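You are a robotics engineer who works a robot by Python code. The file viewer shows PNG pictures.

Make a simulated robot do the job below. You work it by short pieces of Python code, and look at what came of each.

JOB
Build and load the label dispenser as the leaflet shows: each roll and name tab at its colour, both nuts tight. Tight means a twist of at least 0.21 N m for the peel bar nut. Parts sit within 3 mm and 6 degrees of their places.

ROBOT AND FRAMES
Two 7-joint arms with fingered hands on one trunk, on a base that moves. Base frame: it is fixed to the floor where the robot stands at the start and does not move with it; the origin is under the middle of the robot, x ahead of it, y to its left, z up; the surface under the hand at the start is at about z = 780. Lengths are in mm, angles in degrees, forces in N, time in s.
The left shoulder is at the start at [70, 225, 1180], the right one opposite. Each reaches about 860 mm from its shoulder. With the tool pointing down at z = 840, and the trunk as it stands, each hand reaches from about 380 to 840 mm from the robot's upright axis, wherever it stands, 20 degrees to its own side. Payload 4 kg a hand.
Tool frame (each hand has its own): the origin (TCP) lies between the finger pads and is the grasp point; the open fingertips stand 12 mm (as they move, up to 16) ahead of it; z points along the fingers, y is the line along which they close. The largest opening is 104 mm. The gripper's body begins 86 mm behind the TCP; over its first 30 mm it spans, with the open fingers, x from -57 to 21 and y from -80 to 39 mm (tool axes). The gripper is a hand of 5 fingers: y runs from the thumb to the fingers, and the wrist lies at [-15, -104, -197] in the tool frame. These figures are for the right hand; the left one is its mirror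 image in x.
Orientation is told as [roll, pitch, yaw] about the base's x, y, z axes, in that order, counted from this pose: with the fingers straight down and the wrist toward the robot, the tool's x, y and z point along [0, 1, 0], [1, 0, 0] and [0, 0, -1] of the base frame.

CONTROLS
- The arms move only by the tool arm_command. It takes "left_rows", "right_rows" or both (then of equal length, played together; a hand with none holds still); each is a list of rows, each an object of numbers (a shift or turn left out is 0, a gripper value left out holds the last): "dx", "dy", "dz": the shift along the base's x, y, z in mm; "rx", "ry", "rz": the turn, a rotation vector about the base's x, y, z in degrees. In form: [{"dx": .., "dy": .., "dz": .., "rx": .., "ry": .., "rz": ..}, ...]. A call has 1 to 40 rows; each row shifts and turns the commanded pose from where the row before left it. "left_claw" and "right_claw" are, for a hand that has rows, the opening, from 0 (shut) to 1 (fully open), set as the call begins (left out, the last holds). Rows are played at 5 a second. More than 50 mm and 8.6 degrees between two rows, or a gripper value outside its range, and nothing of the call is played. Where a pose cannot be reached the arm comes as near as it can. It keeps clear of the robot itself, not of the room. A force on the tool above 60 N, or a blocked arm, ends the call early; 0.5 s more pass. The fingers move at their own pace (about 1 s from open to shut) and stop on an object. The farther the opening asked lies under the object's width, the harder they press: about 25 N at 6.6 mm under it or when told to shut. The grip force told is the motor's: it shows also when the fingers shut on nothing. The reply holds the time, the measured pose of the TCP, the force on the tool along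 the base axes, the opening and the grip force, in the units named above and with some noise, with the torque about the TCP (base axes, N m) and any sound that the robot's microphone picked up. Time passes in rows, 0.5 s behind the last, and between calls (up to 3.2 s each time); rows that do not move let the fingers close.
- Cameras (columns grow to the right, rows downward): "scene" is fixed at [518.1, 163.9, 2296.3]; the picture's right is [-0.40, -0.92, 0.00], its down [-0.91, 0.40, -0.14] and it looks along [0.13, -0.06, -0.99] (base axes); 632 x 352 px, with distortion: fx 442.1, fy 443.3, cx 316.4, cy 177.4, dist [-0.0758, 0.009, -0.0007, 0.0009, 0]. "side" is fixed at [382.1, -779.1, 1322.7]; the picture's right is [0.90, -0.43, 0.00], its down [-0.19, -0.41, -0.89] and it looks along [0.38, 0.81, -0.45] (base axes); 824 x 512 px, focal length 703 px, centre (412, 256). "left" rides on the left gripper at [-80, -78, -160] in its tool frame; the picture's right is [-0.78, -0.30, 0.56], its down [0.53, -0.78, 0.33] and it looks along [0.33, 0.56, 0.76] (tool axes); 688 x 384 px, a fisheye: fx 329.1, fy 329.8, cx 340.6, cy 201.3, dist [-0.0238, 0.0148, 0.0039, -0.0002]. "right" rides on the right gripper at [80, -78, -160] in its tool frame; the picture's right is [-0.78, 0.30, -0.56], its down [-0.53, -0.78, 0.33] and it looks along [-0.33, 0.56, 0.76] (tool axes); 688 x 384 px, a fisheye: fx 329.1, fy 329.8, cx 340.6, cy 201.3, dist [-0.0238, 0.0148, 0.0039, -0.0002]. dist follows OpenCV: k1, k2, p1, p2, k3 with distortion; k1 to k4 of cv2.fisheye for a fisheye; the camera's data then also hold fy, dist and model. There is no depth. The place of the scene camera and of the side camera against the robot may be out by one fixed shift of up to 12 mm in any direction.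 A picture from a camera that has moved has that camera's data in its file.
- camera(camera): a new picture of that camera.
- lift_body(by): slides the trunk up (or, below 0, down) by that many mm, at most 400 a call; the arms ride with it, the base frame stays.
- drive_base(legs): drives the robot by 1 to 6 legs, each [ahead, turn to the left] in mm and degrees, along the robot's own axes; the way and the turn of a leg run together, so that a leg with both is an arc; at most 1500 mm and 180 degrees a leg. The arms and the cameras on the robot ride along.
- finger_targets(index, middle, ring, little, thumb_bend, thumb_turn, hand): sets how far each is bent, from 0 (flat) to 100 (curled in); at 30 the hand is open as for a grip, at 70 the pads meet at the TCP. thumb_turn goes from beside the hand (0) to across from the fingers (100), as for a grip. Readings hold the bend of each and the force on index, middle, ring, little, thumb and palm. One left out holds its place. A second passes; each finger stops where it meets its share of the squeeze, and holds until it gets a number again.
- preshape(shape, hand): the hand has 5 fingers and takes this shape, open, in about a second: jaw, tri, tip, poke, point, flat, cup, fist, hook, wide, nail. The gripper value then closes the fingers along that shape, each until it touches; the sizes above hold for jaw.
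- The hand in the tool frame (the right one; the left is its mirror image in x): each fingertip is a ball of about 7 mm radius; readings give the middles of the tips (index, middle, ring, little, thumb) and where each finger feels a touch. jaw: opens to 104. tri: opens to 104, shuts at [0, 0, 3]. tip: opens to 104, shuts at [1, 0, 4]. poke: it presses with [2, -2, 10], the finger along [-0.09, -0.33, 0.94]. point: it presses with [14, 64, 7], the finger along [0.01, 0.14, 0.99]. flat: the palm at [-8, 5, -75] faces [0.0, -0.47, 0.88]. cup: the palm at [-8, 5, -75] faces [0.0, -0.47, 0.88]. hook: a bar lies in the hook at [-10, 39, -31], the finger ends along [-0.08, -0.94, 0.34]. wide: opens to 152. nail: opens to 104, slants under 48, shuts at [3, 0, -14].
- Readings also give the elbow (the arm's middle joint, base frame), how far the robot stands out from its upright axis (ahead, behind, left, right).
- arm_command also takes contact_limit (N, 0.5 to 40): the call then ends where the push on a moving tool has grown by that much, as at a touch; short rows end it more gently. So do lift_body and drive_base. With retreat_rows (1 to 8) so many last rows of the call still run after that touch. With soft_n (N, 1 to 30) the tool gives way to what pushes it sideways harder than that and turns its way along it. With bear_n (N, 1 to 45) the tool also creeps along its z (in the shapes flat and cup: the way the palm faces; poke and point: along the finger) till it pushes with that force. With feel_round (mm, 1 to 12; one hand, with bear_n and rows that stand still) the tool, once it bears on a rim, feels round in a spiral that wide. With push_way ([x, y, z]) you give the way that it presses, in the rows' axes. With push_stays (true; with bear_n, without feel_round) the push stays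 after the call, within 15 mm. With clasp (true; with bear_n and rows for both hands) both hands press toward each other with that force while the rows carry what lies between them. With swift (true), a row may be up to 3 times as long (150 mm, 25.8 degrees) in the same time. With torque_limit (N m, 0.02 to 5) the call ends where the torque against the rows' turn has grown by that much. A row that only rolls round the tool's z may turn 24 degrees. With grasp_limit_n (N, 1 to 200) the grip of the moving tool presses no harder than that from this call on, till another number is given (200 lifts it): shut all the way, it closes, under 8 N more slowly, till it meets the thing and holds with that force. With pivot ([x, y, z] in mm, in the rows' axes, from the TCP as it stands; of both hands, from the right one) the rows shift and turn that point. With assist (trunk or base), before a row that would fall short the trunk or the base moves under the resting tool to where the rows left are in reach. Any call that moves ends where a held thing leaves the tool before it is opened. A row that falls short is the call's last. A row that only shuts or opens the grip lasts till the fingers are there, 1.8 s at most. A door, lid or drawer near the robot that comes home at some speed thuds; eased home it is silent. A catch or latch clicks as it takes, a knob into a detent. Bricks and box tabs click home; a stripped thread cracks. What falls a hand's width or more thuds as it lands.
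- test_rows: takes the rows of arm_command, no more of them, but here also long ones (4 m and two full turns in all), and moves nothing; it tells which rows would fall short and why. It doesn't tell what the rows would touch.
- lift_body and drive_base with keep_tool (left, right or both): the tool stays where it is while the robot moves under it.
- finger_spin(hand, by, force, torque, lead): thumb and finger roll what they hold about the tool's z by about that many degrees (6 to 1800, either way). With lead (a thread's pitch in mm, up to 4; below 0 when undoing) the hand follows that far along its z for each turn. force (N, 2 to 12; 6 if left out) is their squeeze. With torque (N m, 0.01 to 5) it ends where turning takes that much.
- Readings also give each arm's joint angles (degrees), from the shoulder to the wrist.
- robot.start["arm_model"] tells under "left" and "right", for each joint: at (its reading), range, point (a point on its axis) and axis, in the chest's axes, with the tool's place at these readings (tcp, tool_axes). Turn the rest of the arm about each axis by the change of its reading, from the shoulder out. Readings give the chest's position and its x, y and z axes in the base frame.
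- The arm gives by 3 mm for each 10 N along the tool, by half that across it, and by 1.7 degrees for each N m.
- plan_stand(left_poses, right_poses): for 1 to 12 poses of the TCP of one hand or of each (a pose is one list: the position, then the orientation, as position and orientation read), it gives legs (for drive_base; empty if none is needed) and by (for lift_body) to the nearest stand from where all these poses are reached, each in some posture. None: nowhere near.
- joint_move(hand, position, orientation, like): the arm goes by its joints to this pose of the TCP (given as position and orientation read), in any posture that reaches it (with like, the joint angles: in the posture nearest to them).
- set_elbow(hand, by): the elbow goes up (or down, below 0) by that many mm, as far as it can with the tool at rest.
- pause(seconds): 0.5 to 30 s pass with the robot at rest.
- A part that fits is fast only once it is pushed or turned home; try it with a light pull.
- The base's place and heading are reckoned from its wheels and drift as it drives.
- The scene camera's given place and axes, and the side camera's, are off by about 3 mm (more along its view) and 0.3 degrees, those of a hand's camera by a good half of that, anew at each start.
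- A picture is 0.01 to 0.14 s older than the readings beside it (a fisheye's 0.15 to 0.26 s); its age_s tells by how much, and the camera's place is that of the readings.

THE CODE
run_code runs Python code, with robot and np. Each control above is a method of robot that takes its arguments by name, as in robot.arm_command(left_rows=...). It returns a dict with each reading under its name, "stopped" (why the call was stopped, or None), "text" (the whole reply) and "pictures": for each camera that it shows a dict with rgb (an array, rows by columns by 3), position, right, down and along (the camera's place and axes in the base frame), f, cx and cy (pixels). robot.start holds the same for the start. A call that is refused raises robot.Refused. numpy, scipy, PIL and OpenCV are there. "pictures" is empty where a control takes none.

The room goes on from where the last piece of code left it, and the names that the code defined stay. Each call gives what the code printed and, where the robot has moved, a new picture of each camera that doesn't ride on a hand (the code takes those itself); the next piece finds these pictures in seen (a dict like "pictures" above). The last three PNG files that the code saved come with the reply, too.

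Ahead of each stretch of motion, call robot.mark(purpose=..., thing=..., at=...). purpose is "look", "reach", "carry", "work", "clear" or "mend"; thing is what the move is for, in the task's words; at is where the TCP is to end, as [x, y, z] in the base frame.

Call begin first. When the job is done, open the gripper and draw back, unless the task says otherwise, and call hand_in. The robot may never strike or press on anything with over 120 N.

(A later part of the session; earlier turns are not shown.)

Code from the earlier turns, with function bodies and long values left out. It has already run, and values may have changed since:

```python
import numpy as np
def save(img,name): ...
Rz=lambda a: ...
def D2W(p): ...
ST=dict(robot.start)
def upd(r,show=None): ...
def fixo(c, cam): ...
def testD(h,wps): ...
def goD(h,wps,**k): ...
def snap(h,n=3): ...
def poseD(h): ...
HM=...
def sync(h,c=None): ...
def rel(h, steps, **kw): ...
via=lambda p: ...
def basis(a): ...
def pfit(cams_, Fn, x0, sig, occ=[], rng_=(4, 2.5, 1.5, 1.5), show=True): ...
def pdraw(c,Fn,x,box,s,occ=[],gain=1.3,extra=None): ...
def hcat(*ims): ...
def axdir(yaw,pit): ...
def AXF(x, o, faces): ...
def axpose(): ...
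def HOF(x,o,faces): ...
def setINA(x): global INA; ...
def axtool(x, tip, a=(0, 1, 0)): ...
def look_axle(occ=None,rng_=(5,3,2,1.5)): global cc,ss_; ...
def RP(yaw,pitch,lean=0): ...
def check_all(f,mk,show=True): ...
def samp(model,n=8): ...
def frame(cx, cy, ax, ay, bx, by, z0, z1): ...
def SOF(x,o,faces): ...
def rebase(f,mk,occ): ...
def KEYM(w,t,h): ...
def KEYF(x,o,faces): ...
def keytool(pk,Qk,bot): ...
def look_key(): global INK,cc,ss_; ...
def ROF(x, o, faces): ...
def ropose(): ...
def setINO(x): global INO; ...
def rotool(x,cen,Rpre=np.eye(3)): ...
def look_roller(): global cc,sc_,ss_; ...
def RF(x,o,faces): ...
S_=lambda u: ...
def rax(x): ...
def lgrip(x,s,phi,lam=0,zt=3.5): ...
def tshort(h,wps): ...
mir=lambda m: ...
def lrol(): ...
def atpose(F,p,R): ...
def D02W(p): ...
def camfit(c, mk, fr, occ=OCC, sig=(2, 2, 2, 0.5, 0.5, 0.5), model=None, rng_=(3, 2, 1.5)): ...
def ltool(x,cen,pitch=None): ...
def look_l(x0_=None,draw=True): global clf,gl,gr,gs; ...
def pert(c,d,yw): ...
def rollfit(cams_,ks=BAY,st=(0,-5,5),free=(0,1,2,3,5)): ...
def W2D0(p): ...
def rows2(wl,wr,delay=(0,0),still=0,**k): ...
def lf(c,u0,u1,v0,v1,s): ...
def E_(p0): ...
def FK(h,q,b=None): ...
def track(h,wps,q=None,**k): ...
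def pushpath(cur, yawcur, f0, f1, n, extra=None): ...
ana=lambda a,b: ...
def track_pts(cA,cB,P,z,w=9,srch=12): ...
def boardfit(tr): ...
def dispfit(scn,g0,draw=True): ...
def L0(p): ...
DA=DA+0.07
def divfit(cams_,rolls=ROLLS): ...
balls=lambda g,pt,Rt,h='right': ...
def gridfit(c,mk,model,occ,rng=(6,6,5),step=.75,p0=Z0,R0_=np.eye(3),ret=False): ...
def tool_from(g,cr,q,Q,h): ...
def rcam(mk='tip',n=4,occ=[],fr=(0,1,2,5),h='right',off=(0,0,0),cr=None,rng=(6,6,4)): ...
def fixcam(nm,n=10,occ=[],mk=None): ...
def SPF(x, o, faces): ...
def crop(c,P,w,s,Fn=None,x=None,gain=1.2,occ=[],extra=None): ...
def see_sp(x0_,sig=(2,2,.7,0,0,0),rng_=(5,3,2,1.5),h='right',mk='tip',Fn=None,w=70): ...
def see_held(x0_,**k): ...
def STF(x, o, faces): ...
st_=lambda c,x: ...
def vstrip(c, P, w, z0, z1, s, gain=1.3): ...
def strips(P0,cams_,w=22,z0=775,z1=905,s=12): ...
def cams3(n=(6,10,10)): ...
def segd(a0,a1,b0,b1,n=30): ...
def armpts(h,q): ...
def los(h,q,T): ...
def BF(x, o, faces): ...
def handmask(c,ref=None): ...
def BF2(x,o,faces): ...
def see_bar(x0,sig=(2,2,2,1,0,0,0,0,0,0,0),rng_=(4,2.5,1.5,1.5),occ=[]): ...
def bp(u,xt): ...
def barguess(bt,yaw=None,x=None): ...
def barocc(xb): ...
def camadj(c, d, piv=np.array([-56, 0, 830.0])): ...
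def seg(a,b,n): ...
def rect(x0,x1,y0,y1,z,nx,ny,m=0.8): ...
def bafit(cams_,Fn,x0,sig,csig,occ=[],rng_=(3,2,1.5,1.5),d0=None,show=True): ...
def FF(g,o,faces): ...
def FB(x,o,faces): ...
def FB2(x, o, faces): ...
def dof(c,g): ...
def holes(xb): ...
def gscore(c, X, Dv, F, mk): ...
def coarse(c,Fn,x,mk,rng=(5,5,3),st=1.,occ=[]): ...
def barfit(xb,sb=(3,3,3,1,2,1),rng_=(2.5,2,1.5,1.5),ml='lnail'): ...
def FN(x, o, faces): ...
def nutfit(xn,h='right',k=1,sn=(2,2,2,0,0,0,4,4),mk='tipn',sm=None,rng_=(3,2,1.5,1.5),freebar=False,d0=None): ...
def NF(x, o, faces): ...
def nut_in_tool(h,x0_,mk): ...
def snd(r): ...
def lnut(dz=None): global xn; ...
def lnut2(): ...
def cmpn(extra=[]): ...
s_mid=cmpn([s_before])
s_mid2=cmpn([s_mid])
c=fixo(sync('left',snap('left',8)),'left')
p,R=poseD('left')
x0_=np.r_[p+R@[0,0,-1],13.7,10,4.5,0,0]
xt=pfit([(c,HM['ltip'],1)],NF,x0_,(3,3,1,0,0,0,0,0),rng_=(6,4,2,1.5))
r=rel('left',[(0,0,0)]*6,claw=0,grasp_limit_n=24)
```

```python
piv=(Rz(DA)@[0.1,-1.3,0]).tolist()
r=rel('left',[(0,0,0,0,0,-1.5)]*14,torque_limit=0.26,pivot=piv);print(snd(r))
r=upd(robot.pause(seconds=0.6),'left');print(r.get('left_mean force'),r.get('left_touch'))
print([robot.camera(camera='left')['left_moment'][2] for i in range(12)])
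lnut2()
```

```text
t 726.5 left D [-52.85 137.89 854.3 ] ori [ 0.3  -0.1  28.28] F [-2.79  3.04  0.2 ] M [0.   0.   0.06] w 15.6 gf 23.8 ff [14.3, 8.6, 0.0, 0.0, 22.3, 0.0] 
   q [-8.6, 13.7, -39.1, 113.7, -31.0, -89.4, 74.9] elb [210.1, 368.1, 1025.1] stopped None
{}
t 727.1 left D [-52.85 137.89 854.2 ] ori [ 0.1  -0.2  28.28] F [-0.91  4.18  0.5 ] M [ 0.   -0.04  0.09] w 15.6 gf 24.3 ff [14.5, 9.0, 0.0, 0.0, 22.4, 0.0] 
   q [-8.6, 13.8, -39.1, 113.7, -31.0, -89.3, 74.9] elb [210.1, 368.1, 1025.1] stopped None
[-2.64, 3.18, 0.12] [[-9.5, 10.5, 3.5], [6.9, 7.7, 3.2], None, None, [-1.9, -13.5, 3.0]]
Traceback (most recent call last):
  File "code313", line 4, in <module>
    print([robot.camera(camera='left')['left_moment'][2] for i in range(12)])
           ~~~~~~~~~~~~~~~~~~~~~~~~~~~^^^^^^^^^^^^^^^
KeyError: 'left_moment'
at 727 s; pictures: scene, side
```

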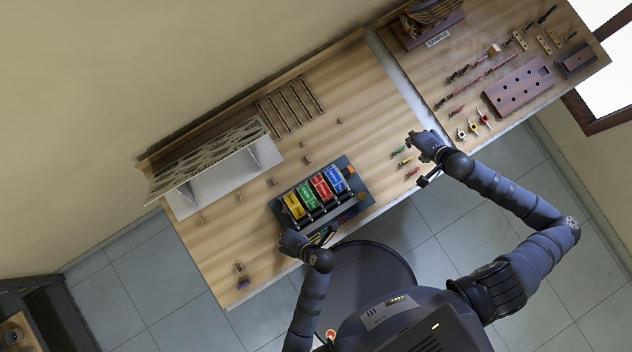

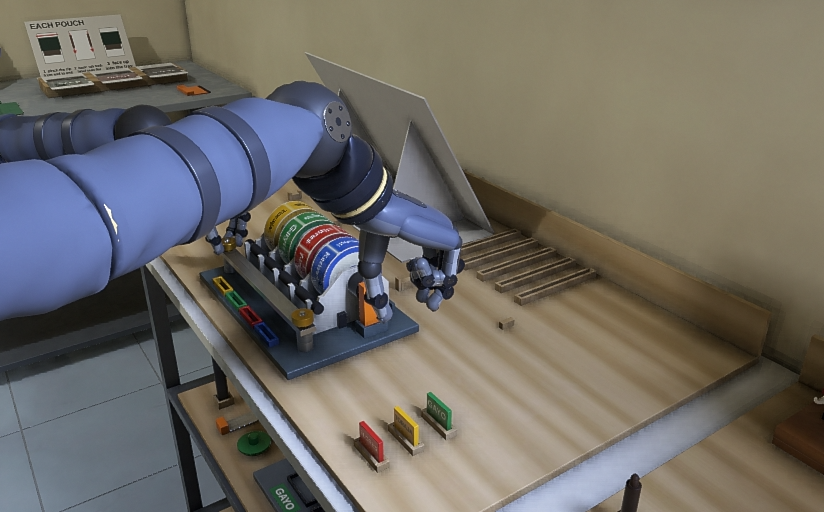

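```python
lnut2();s_mid3=cmpn([s_mid2])
p,R=poseD('left')
for y in (60,70,80,90): testD('left',[(p,RP(y,0))])
```

```text
[[-8.4, 15.6, 4.6], [10.4, 12.0, 2.7], [24.2, -4.3, -64.4], [36.4, -5.9, -70.7], [-1.0, -17.9, 2.9]]
every row is in reach
every row is in reach
every row is in reach
every row is in reach
at 727 s; pictures: scene, side, b.png, a.png
```

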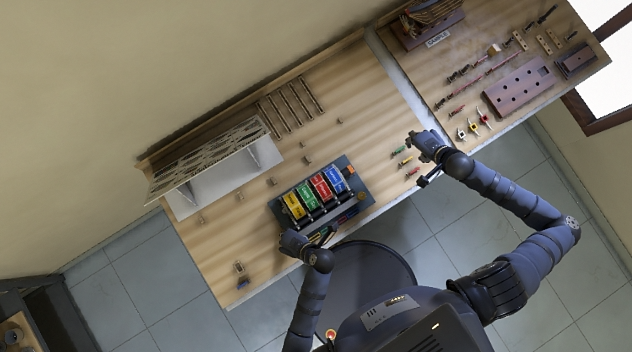

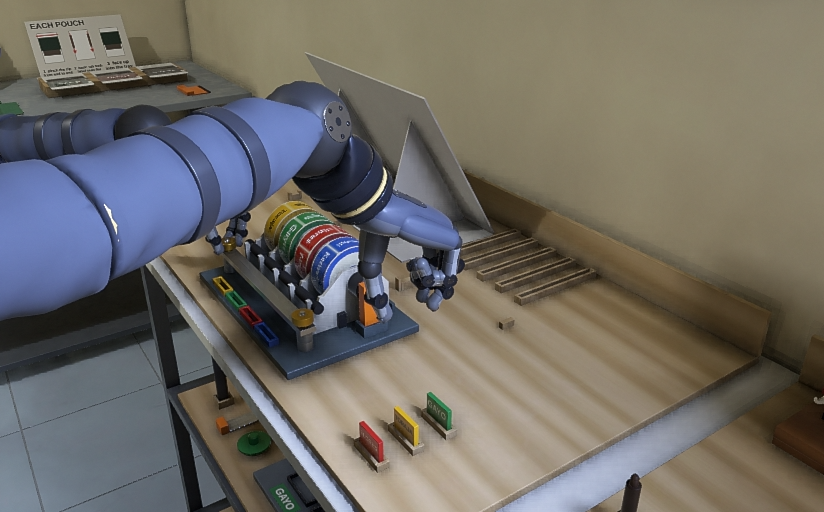

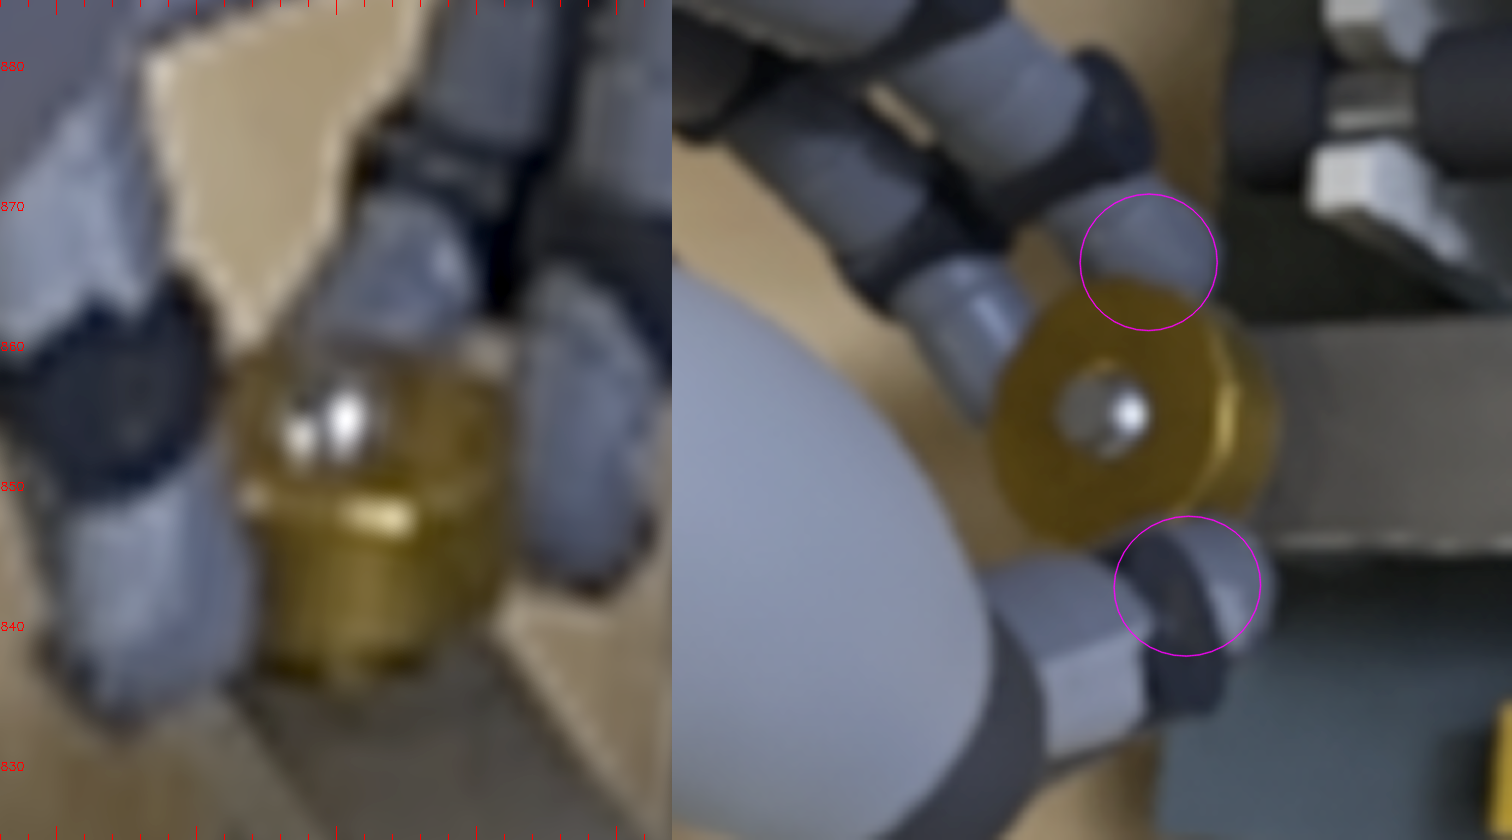

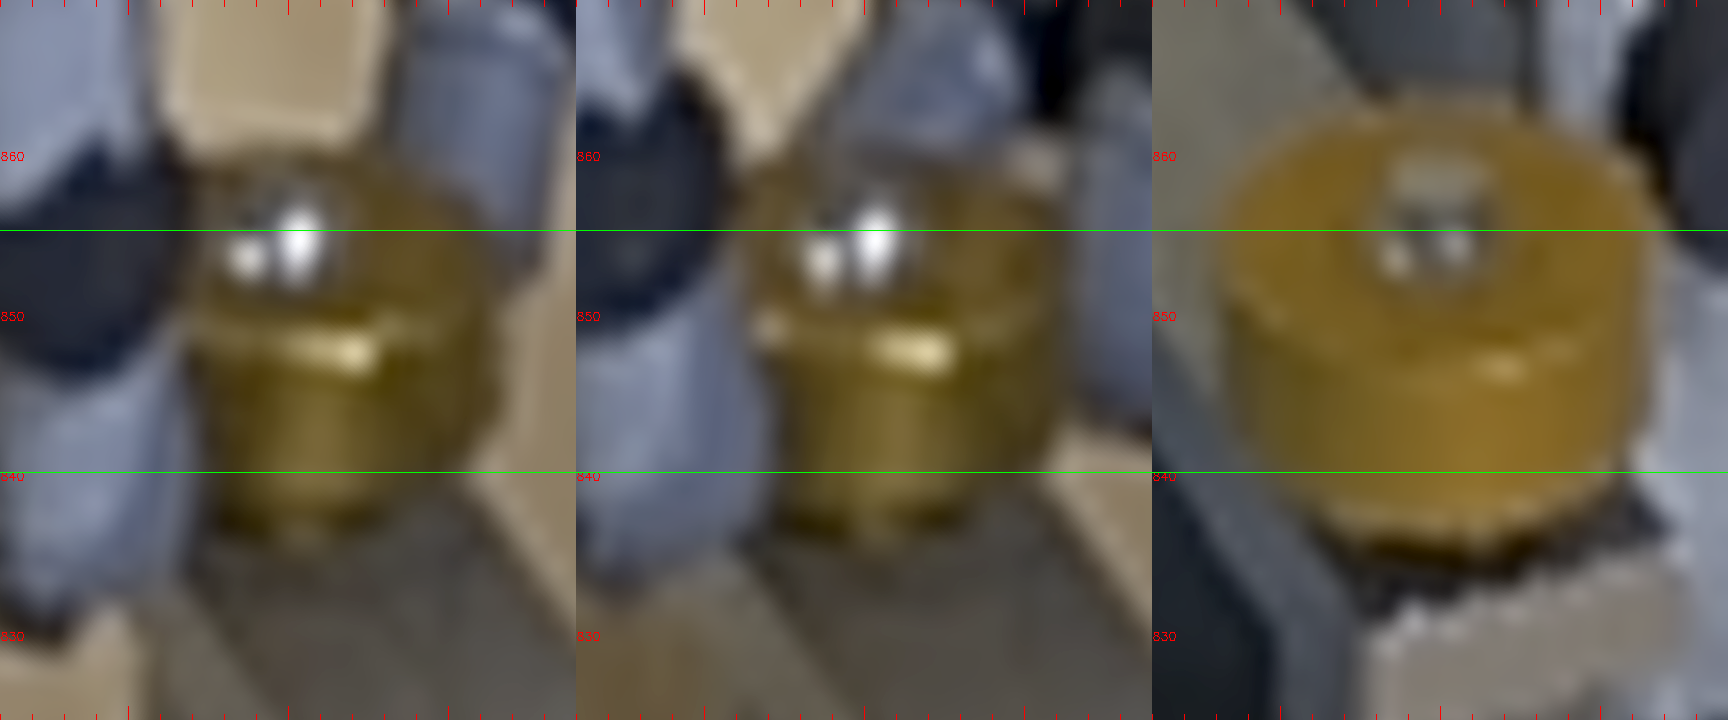

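```python
r=rel('left',[(-0.3,0.4,0),(-0.3,0.4,0.3),(0,0,0.3,0,0,2)]+[(0,0,0,0,0,6)]*7+[(0,0,0,0,0,3),(0,0,0)],claw=0.38,pivot=piv);print(snd(r))
lnut2()
def ltool(z=-1):
    c=fixo(sync('left',snap('left',8)),'left');p,R=poseD('left');x0_=np.r_[p+R@[0,0,z],13.7,10,4.5,0,0]
    xt=pfit([(c,HM['ltip'],1)],NF,x0_,(3,3,.3,0,0,0,0,0),rng_=(6,4,2,1.5));print('in tool',R.T@(xt[:3]-p),'D offset',xt[:3]-p);save(crop(c,xt[:3],70,6,NF,xt),'a.png');return xt
xt=ltool()
```

```text
t 730.5 left D [-55.22 138.24 853.  ] ori [-0.1   0.2  74.98] F [-1.41  0.    2.8 ] M [-0.1   0.02 -0.03] w 38.9 gf 0.0 ff [0.1, 0.0, 0.1, 0.0, 2.3, 0.1] 
   q [-2.2, -1.9, -33.2, 100.6, -38.8, -112.7, 104.7] elb [247.4, 280.3, 1018.4] stopped None
{}
[[-9.0, 27.3, 3.9], [9.1, 26.7, 3.8], [25.4, -6.3, -56.0], [36.3, -7.8, -62.3], [0.0, -27.9, 3.7]]
pfit [-55.54 138.46 854.91  13.7   10.     4.5    0.     0.  ] n [75] mad 0.33
in tool [ 0.18  0.02 -1.05] D offset [-0.17  0.07  1.05]
at 731 s; pictures: scene, side, b.png, a.png
```

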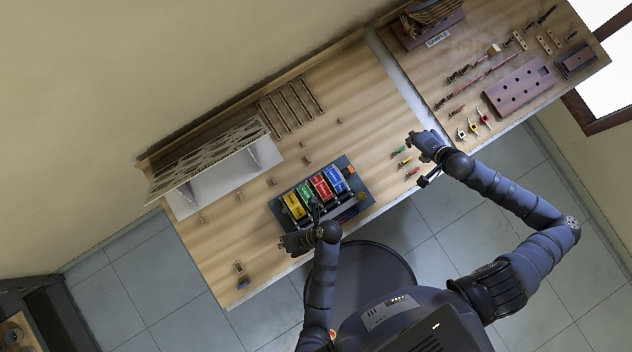

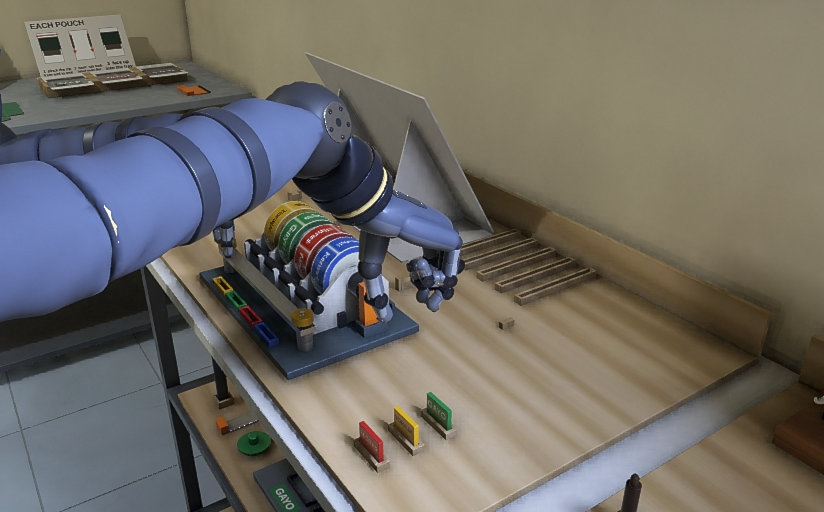

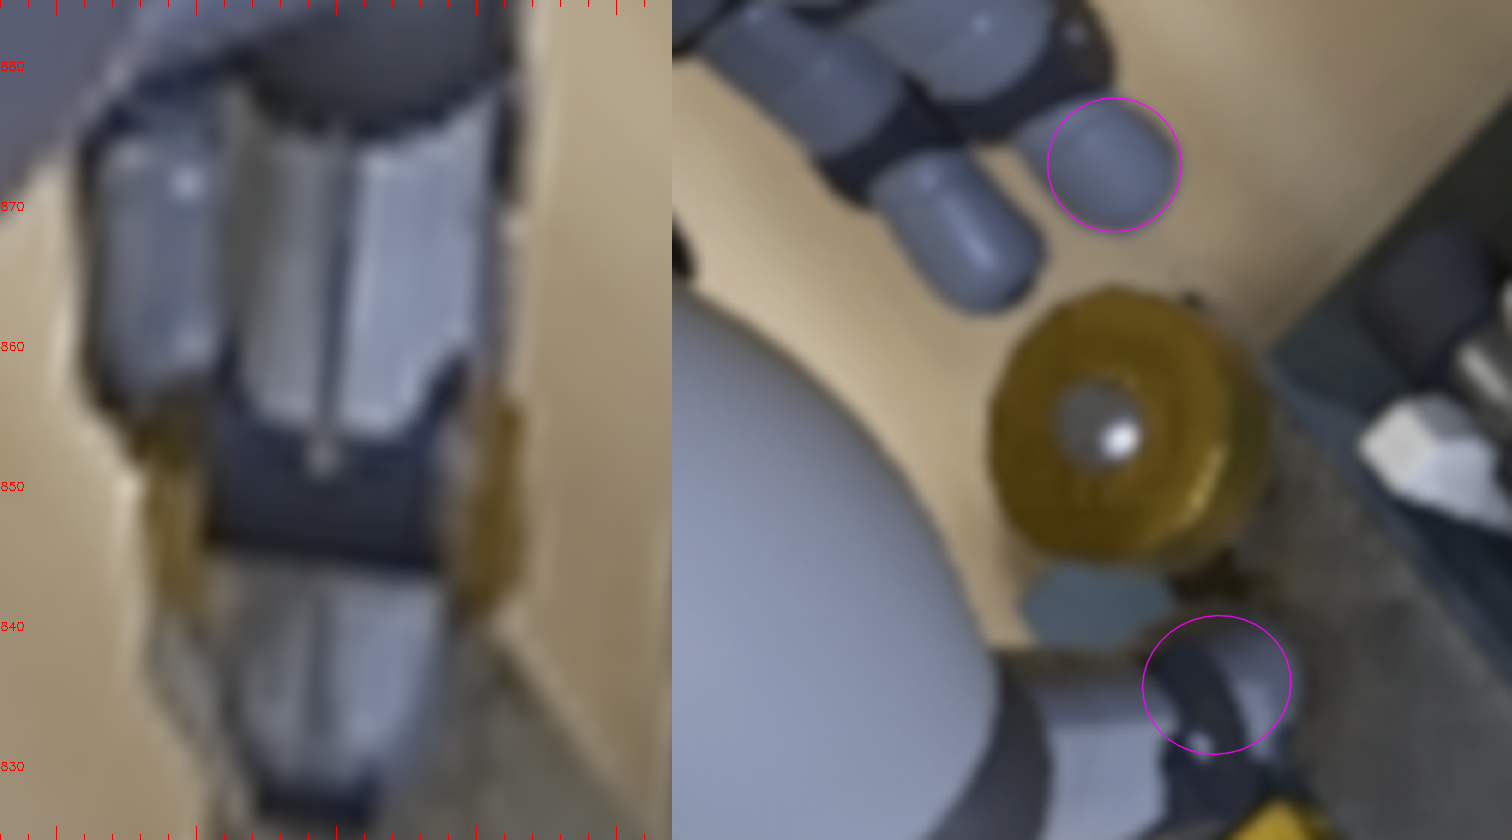

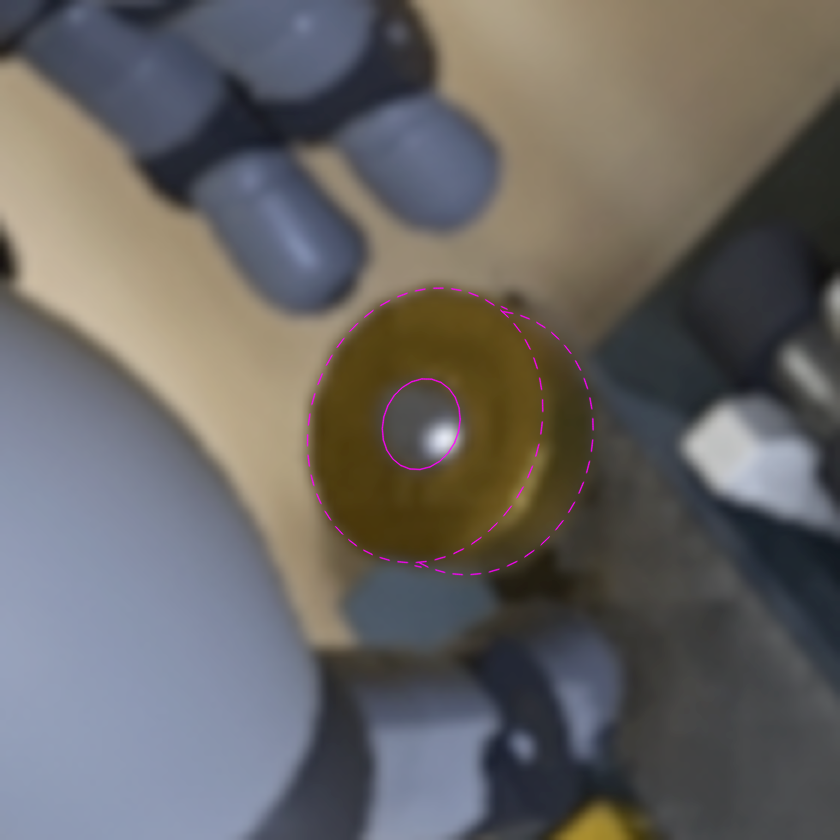

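```python
r=rel('left',[(0,0,1.5)]+[(0,0,0)]*5,claw=0,grasp_limit_n=24);print(snd(r),r.get('left_mean force'),r.get('left_touch'))
if ST['left_grip_width']>12 and min(ST['left_finger forces'][0],ST['left_finger forces'][1])>4:
    r=rel('left',[(0,0,0,0,0,-2)]*24,torque_limit=0.26,pivot=(Rz(DA)@[0.3,-0.8,0]).tolist());print(snd(r))
    r=upd(robot.pause(seconds=0.6),'left');print(r.get('left_mean force'),r.get('left_touch'))
lnut2()
```

```text
t 732.2 left D [-54.81 138.98 854.5 ] ori [ 0.    0.1  74.88] F [-0.92  0.64  0.7 ] M [ 0.07 -0.02  0.03] w 15.8 gf 22.3 ff [10.9, 8.2, 0.0, 0.0, 17.4, 0.0] 
   q [-1.4, -0.8, -34.5, 100.7, -37.4, -113.8, 105.8] elb [252.6, 285.6, 1015.8] stopped None
{} [-0.69, 0.74, 0.19] [[-8.0, 10.8, 5.5], [6.0, 10.1, 4.4], None, None, [-0.5, -14.3, 2.8]]
t 737.5 left D [-54.3  139.01 854.6 ] ori [-0.2   0.   27.48] F [ 0.01 -2.02  0.8 ] M [ 0.01 -0.03  0.2 ] w 13.6 gf 23.6 ff [17.4, 18.6, 0.1, 0.0, 25.1, 0.0] 
   q [-3.6, 19.9, -46.0, 114.4, -25.6, -92.4, 81.5] elb [233.5, 400.2, 1032.3] stopped None
{}
t 738.1 left D [-54.33 138.81 854.6 ] ori [-0.1  -0.1  27.38] F [-2.31 -1.28 -0.5 ] M [ 0.01 -0.    0.23] w 13.6 gf 23.5 ff [17.0, 19.3, 0.0, 0.1, 25.6, 0.0] 
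   q [-3.5, 19.8, -46.0, 114.4, -25.8, -92.5, 81.5] elb [233.5, 400.2, 1032.3] stopped None
[-0.73, -1.19, 0.03] [[-5.9, 12.3, 4.5], [8.6, 9.6, 4.0], None, None, [0.8, -14.8, 3.0]]
[[-7.8, 15.9, 4.5], [11.7, 11.3, 3.4], [24.6, -5.2, -66.0], [36.4, -5.5, -69.6], [-0.2, -18.4, 2.7]]
at 738 s; pictures: scene, side, b.png
```

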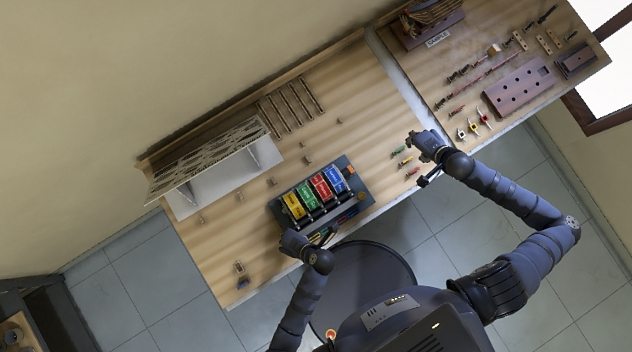

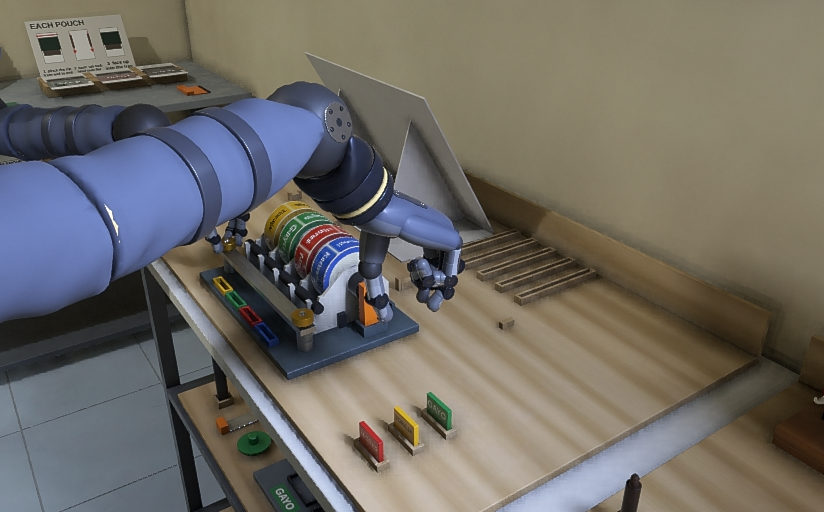

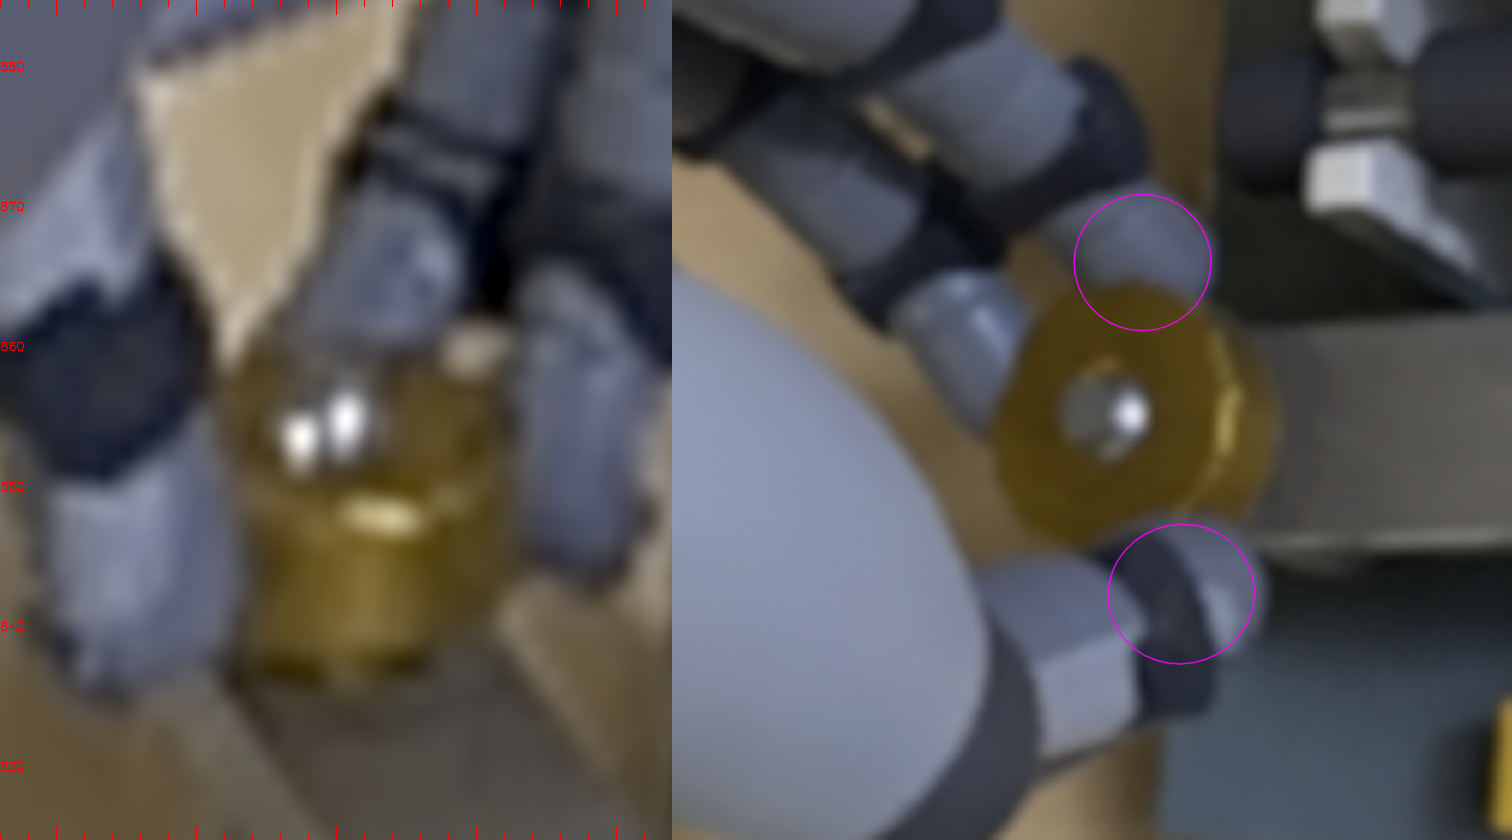

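```python
r=rel('left',[(0,0,0,0,0,-1.8)]*10,torque_limit=0.1,pivot=(Rz(DA)@[0.3,-0.8,0]).tolist());print(snd(r))
r=upd(robot.pause(seconds=0.6),'left');print(r.get('left_mean force'),r.get('left_touch'))
lnut2()
```

```text
t 740.9 left D [-44.04 142.16 859.3 ] ori [ 0.1  -1.    9.38] F [15.98  4.23  3.6 ] M [ 0.04 -0.05  0.07] w 0.2 gf 24.1 ff [12.9, 0.1, 0.0, 0.0, 0.1, 0.0] 
   q [-2.3, 28.2, -47.8, 117.9, -19.2, -81.7, 71.3] elb [244.2, 443.6, 1048.6] stopped None
{}
t 741.5 left D [-44.02 142.26 859.3 ] ori [ 0.2  -0.9   9.48] F [15.01  4.47  5.3 ] M [ 0.04 -0.04  0.1 ] w 0.2 gf 23.9 ff [12.8, 0.0, 0.0, 0.1, 0.0, 0.0] 
   q [-2.3, 28.1, -47.8, 117.9, -19.3, -81.8, 71.4] elb [244.2, 443.6, 1048.6] stopped None
[14.97, 6.49, 4.23] [[-9.5, 0.3, 4.9], None, None, None, None]
[[-11.7, 5.7, 4.7], [8.2, 6.9, 4.8], [24.6, -5.2, -66.0], [36.4, -5.5, -69.6], [9.3, 5.2, -2.2]]
at 741 s; pictures: scene, side, b.png
```

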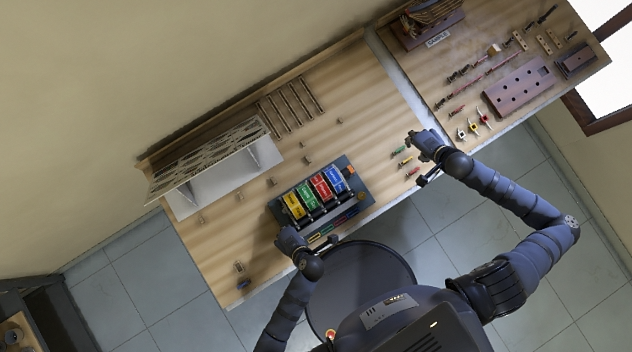

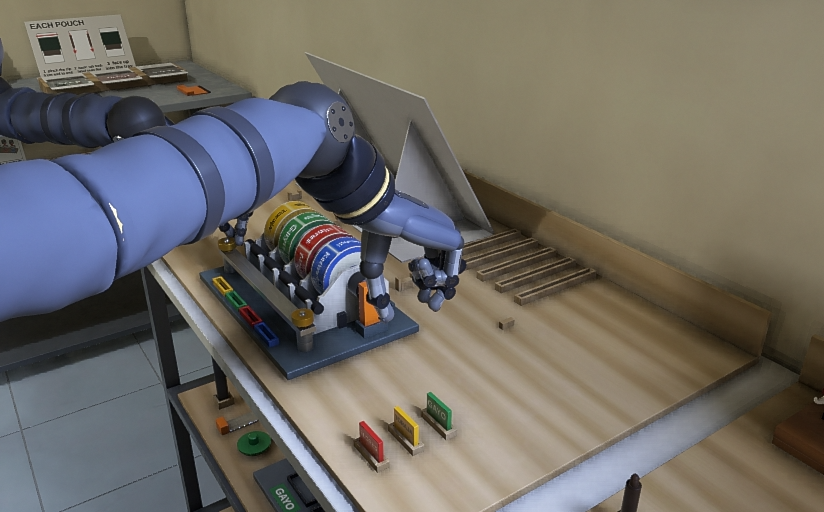

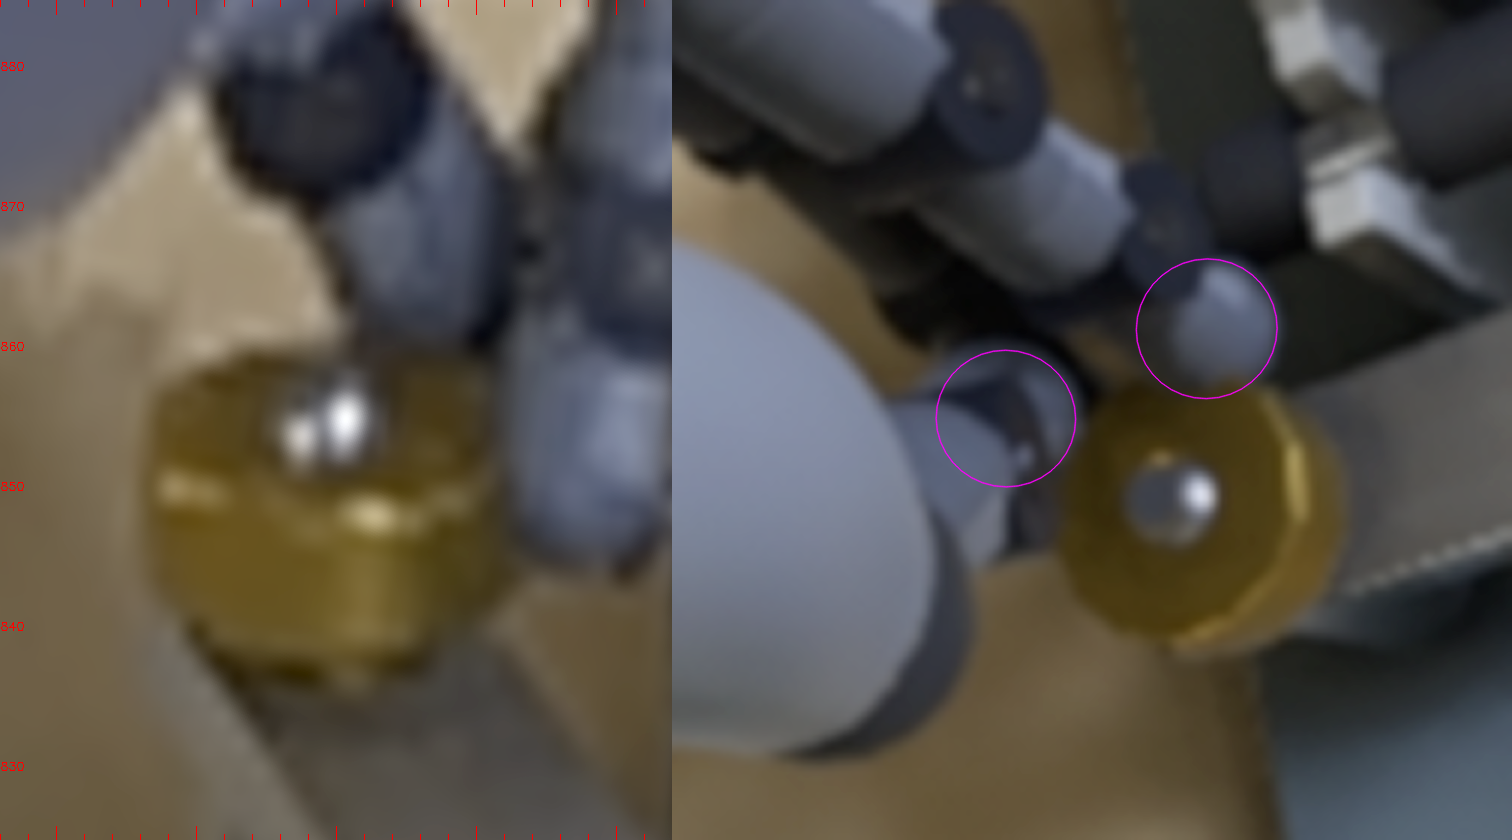

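```python
robot.mark(purpose='mend',thing='left nut',at=D2W([-54.6,138.3,853]).tolist())
r=rel('left',[(3,1,3),(3,1,6),(0,0,8),(0,0,5)]);print(snd(r))
r=goD('left',[([-54.5,138.3,872],RP(50,0))],claw=0.40,v=10,w=7,still=1);print(snd(r))
lnut2();xt=ltool(16)
```

```text
t 742.6 left D [-45.66 141.39 866.9 ] ori [ 0.2  -0.2   9.28] F [0.16 0.38 1.6 ] M [-0.   -0.01 -0.02] w 0.2 gf 23.6 ff [0.0, 0.0, 0.1, 0.0, 0.0, 0.0] 
   q [-1.9, 28.3, -47.1, 119.4, -17.5, -83.2, 69.9] elb [244.3, 444.0, 1048.5] stopped stopped in row 4 (left hand): the held thing left the tool; the commanded pose is now the measured one
{}
t 744.7 left D [-54.61 136.23 874.  ] ori [-0.1  -0.1  50.08] F [ 0.08 -0.11 -0.4 ] M [-0.03  0.01  0.02] w 41.1 gf 0.0 ff [0.0, 0.0, 0.0, 0.0, 0.0, 0.0] 
   q [-3.3, 8.6, -41.2, 111.5, -33.9, -106.7, 90.1] elb [236.2, 336.4, 1020.5] stopped None
{}
[[-8.9, 28.4, 3.8], [8.3, 26.8, 4.2], [25.1, -6.7, -55.2], [36.0, -8.1, -61.5], [0.7, -29.4, 2.9]]
pfit [-53.24 136.48 857.98  13.7   10.     4.5    0.     0.  ] n [86] mad 0.30
in tool [-1.78  0.38 16.  ] D offset [  1.65  -0.85 -16.  ]
at 745 s; pictures: scene, side, b.png, a.png
```

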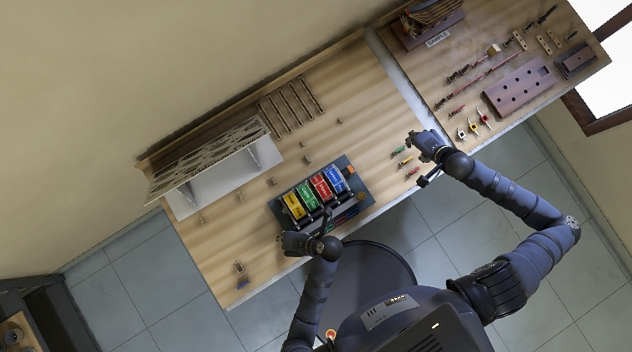

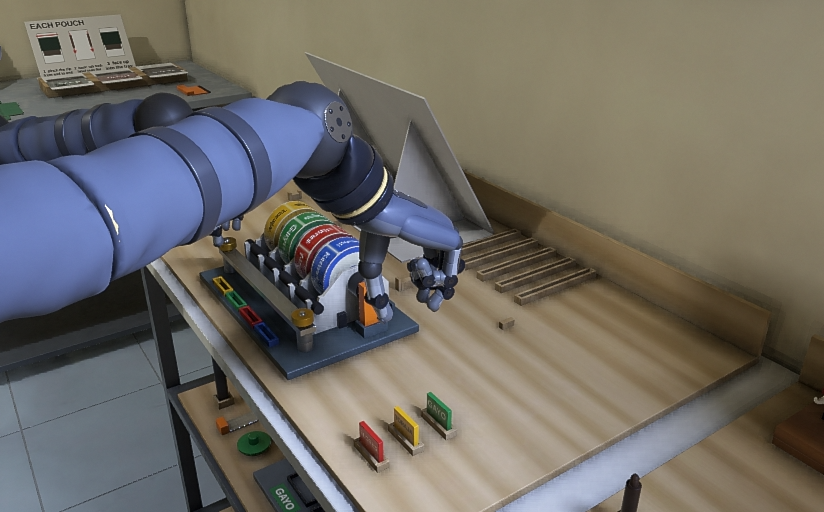

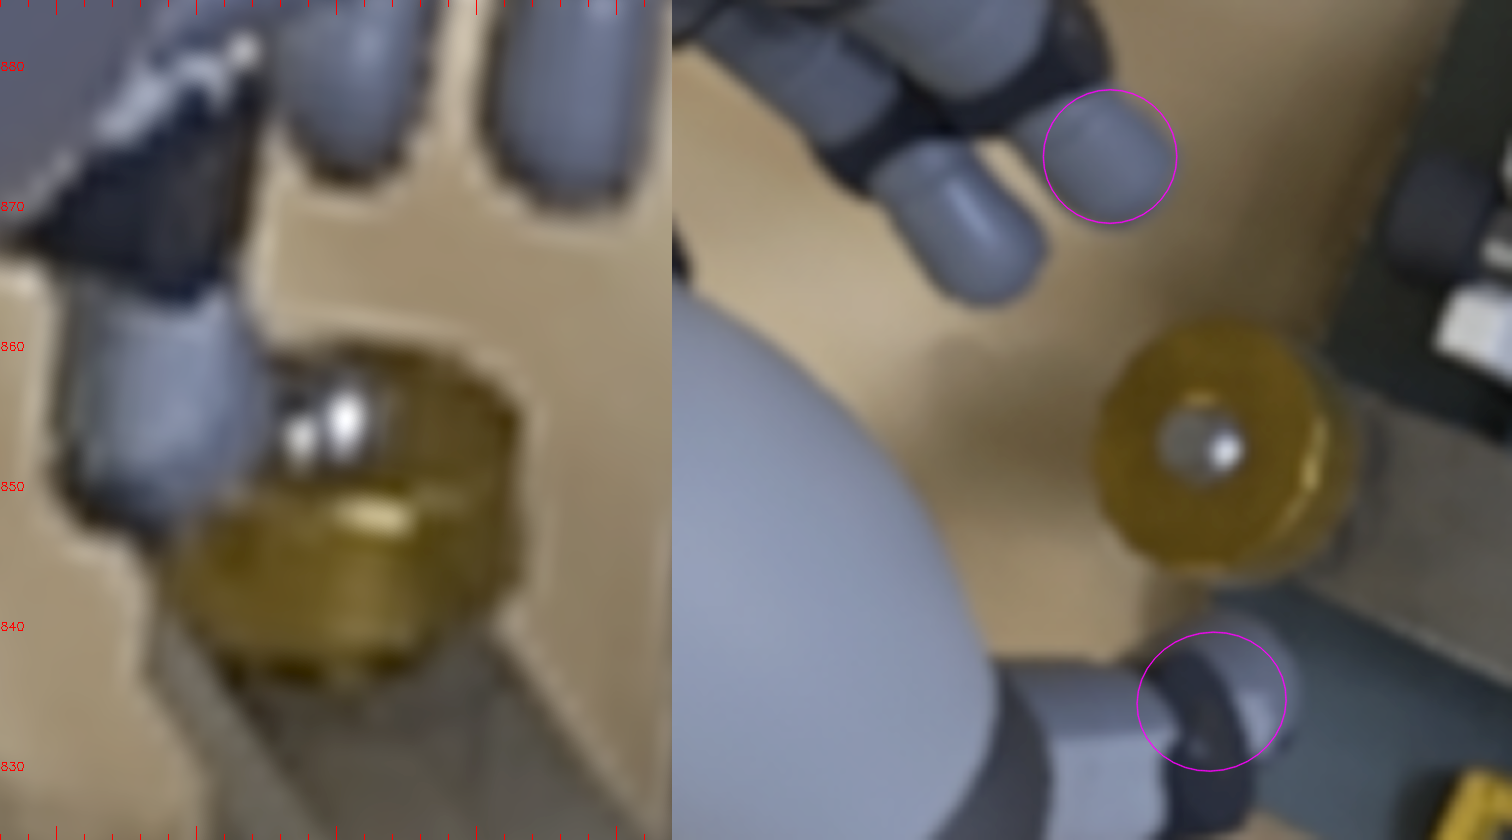

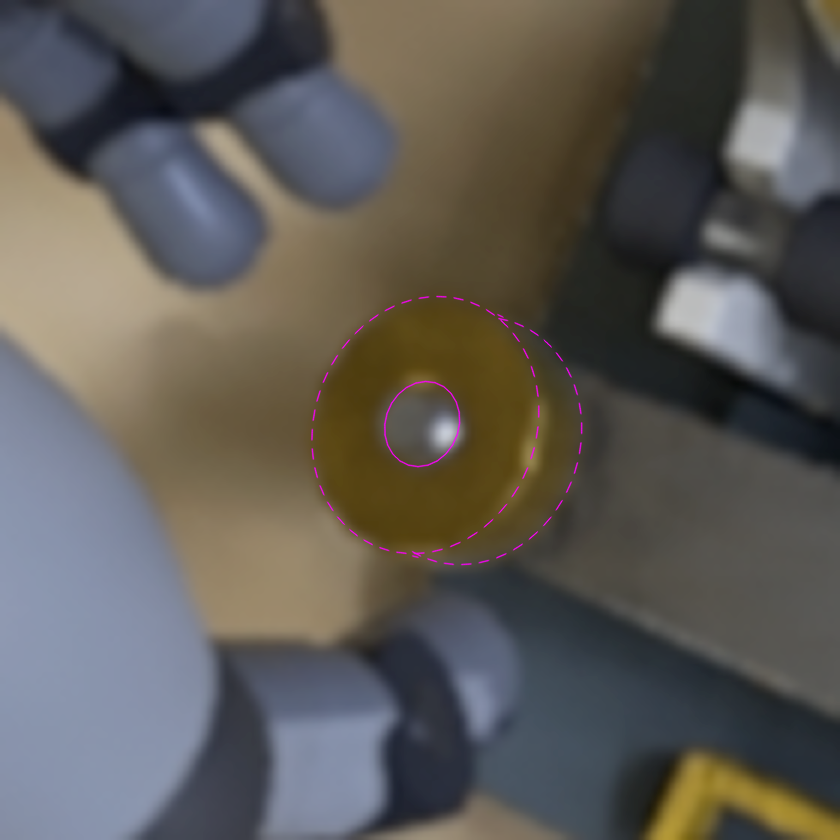

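```python
r=rel('left',[(0.3,0.8,-4),(0.2,0.6,-5),(0,0,-5),(0,0,-4),(0,0,-2),(0,0,-1),(0,0,0)],contact_limit=3.5);print(snd(r))
lnut2();xt=ltool(-2)
```

```text
t 746.2 left D [-54.85 139.39 851.7 ] ori [-0.   -0.1  49.98] F [-0.43 -0.85  0.7 ] M [-0.03  0.02  0.01] w 41.1 gf 0.2 ff [0.0, 0.0, 0.1, 0.1, 0.0, 0.0] 
   q [-4.0, 8.8, -40.8, 108.2, -33.6, -103.1, 92.0] elb [234.9, 338.2, 1017.9] stopped None
{}
[[-8.9, 28.4, 3.8], [8.3, 26.8, 4.2], [25.1, -6.7, -55.2], [36.0, -8.1, -61.5], [0.7, -29.4, 2.9]]
pfit [-53.25 139.01 854.22  13.7   10.     4.5    0.     0.  ] n [76] mad 0.41
in tool [-0.74  0.28 -2.  ] D offset [ 0.74 -0.26  2.  ]
at 746 s; pictures: scene, side, b.png, a.png
```

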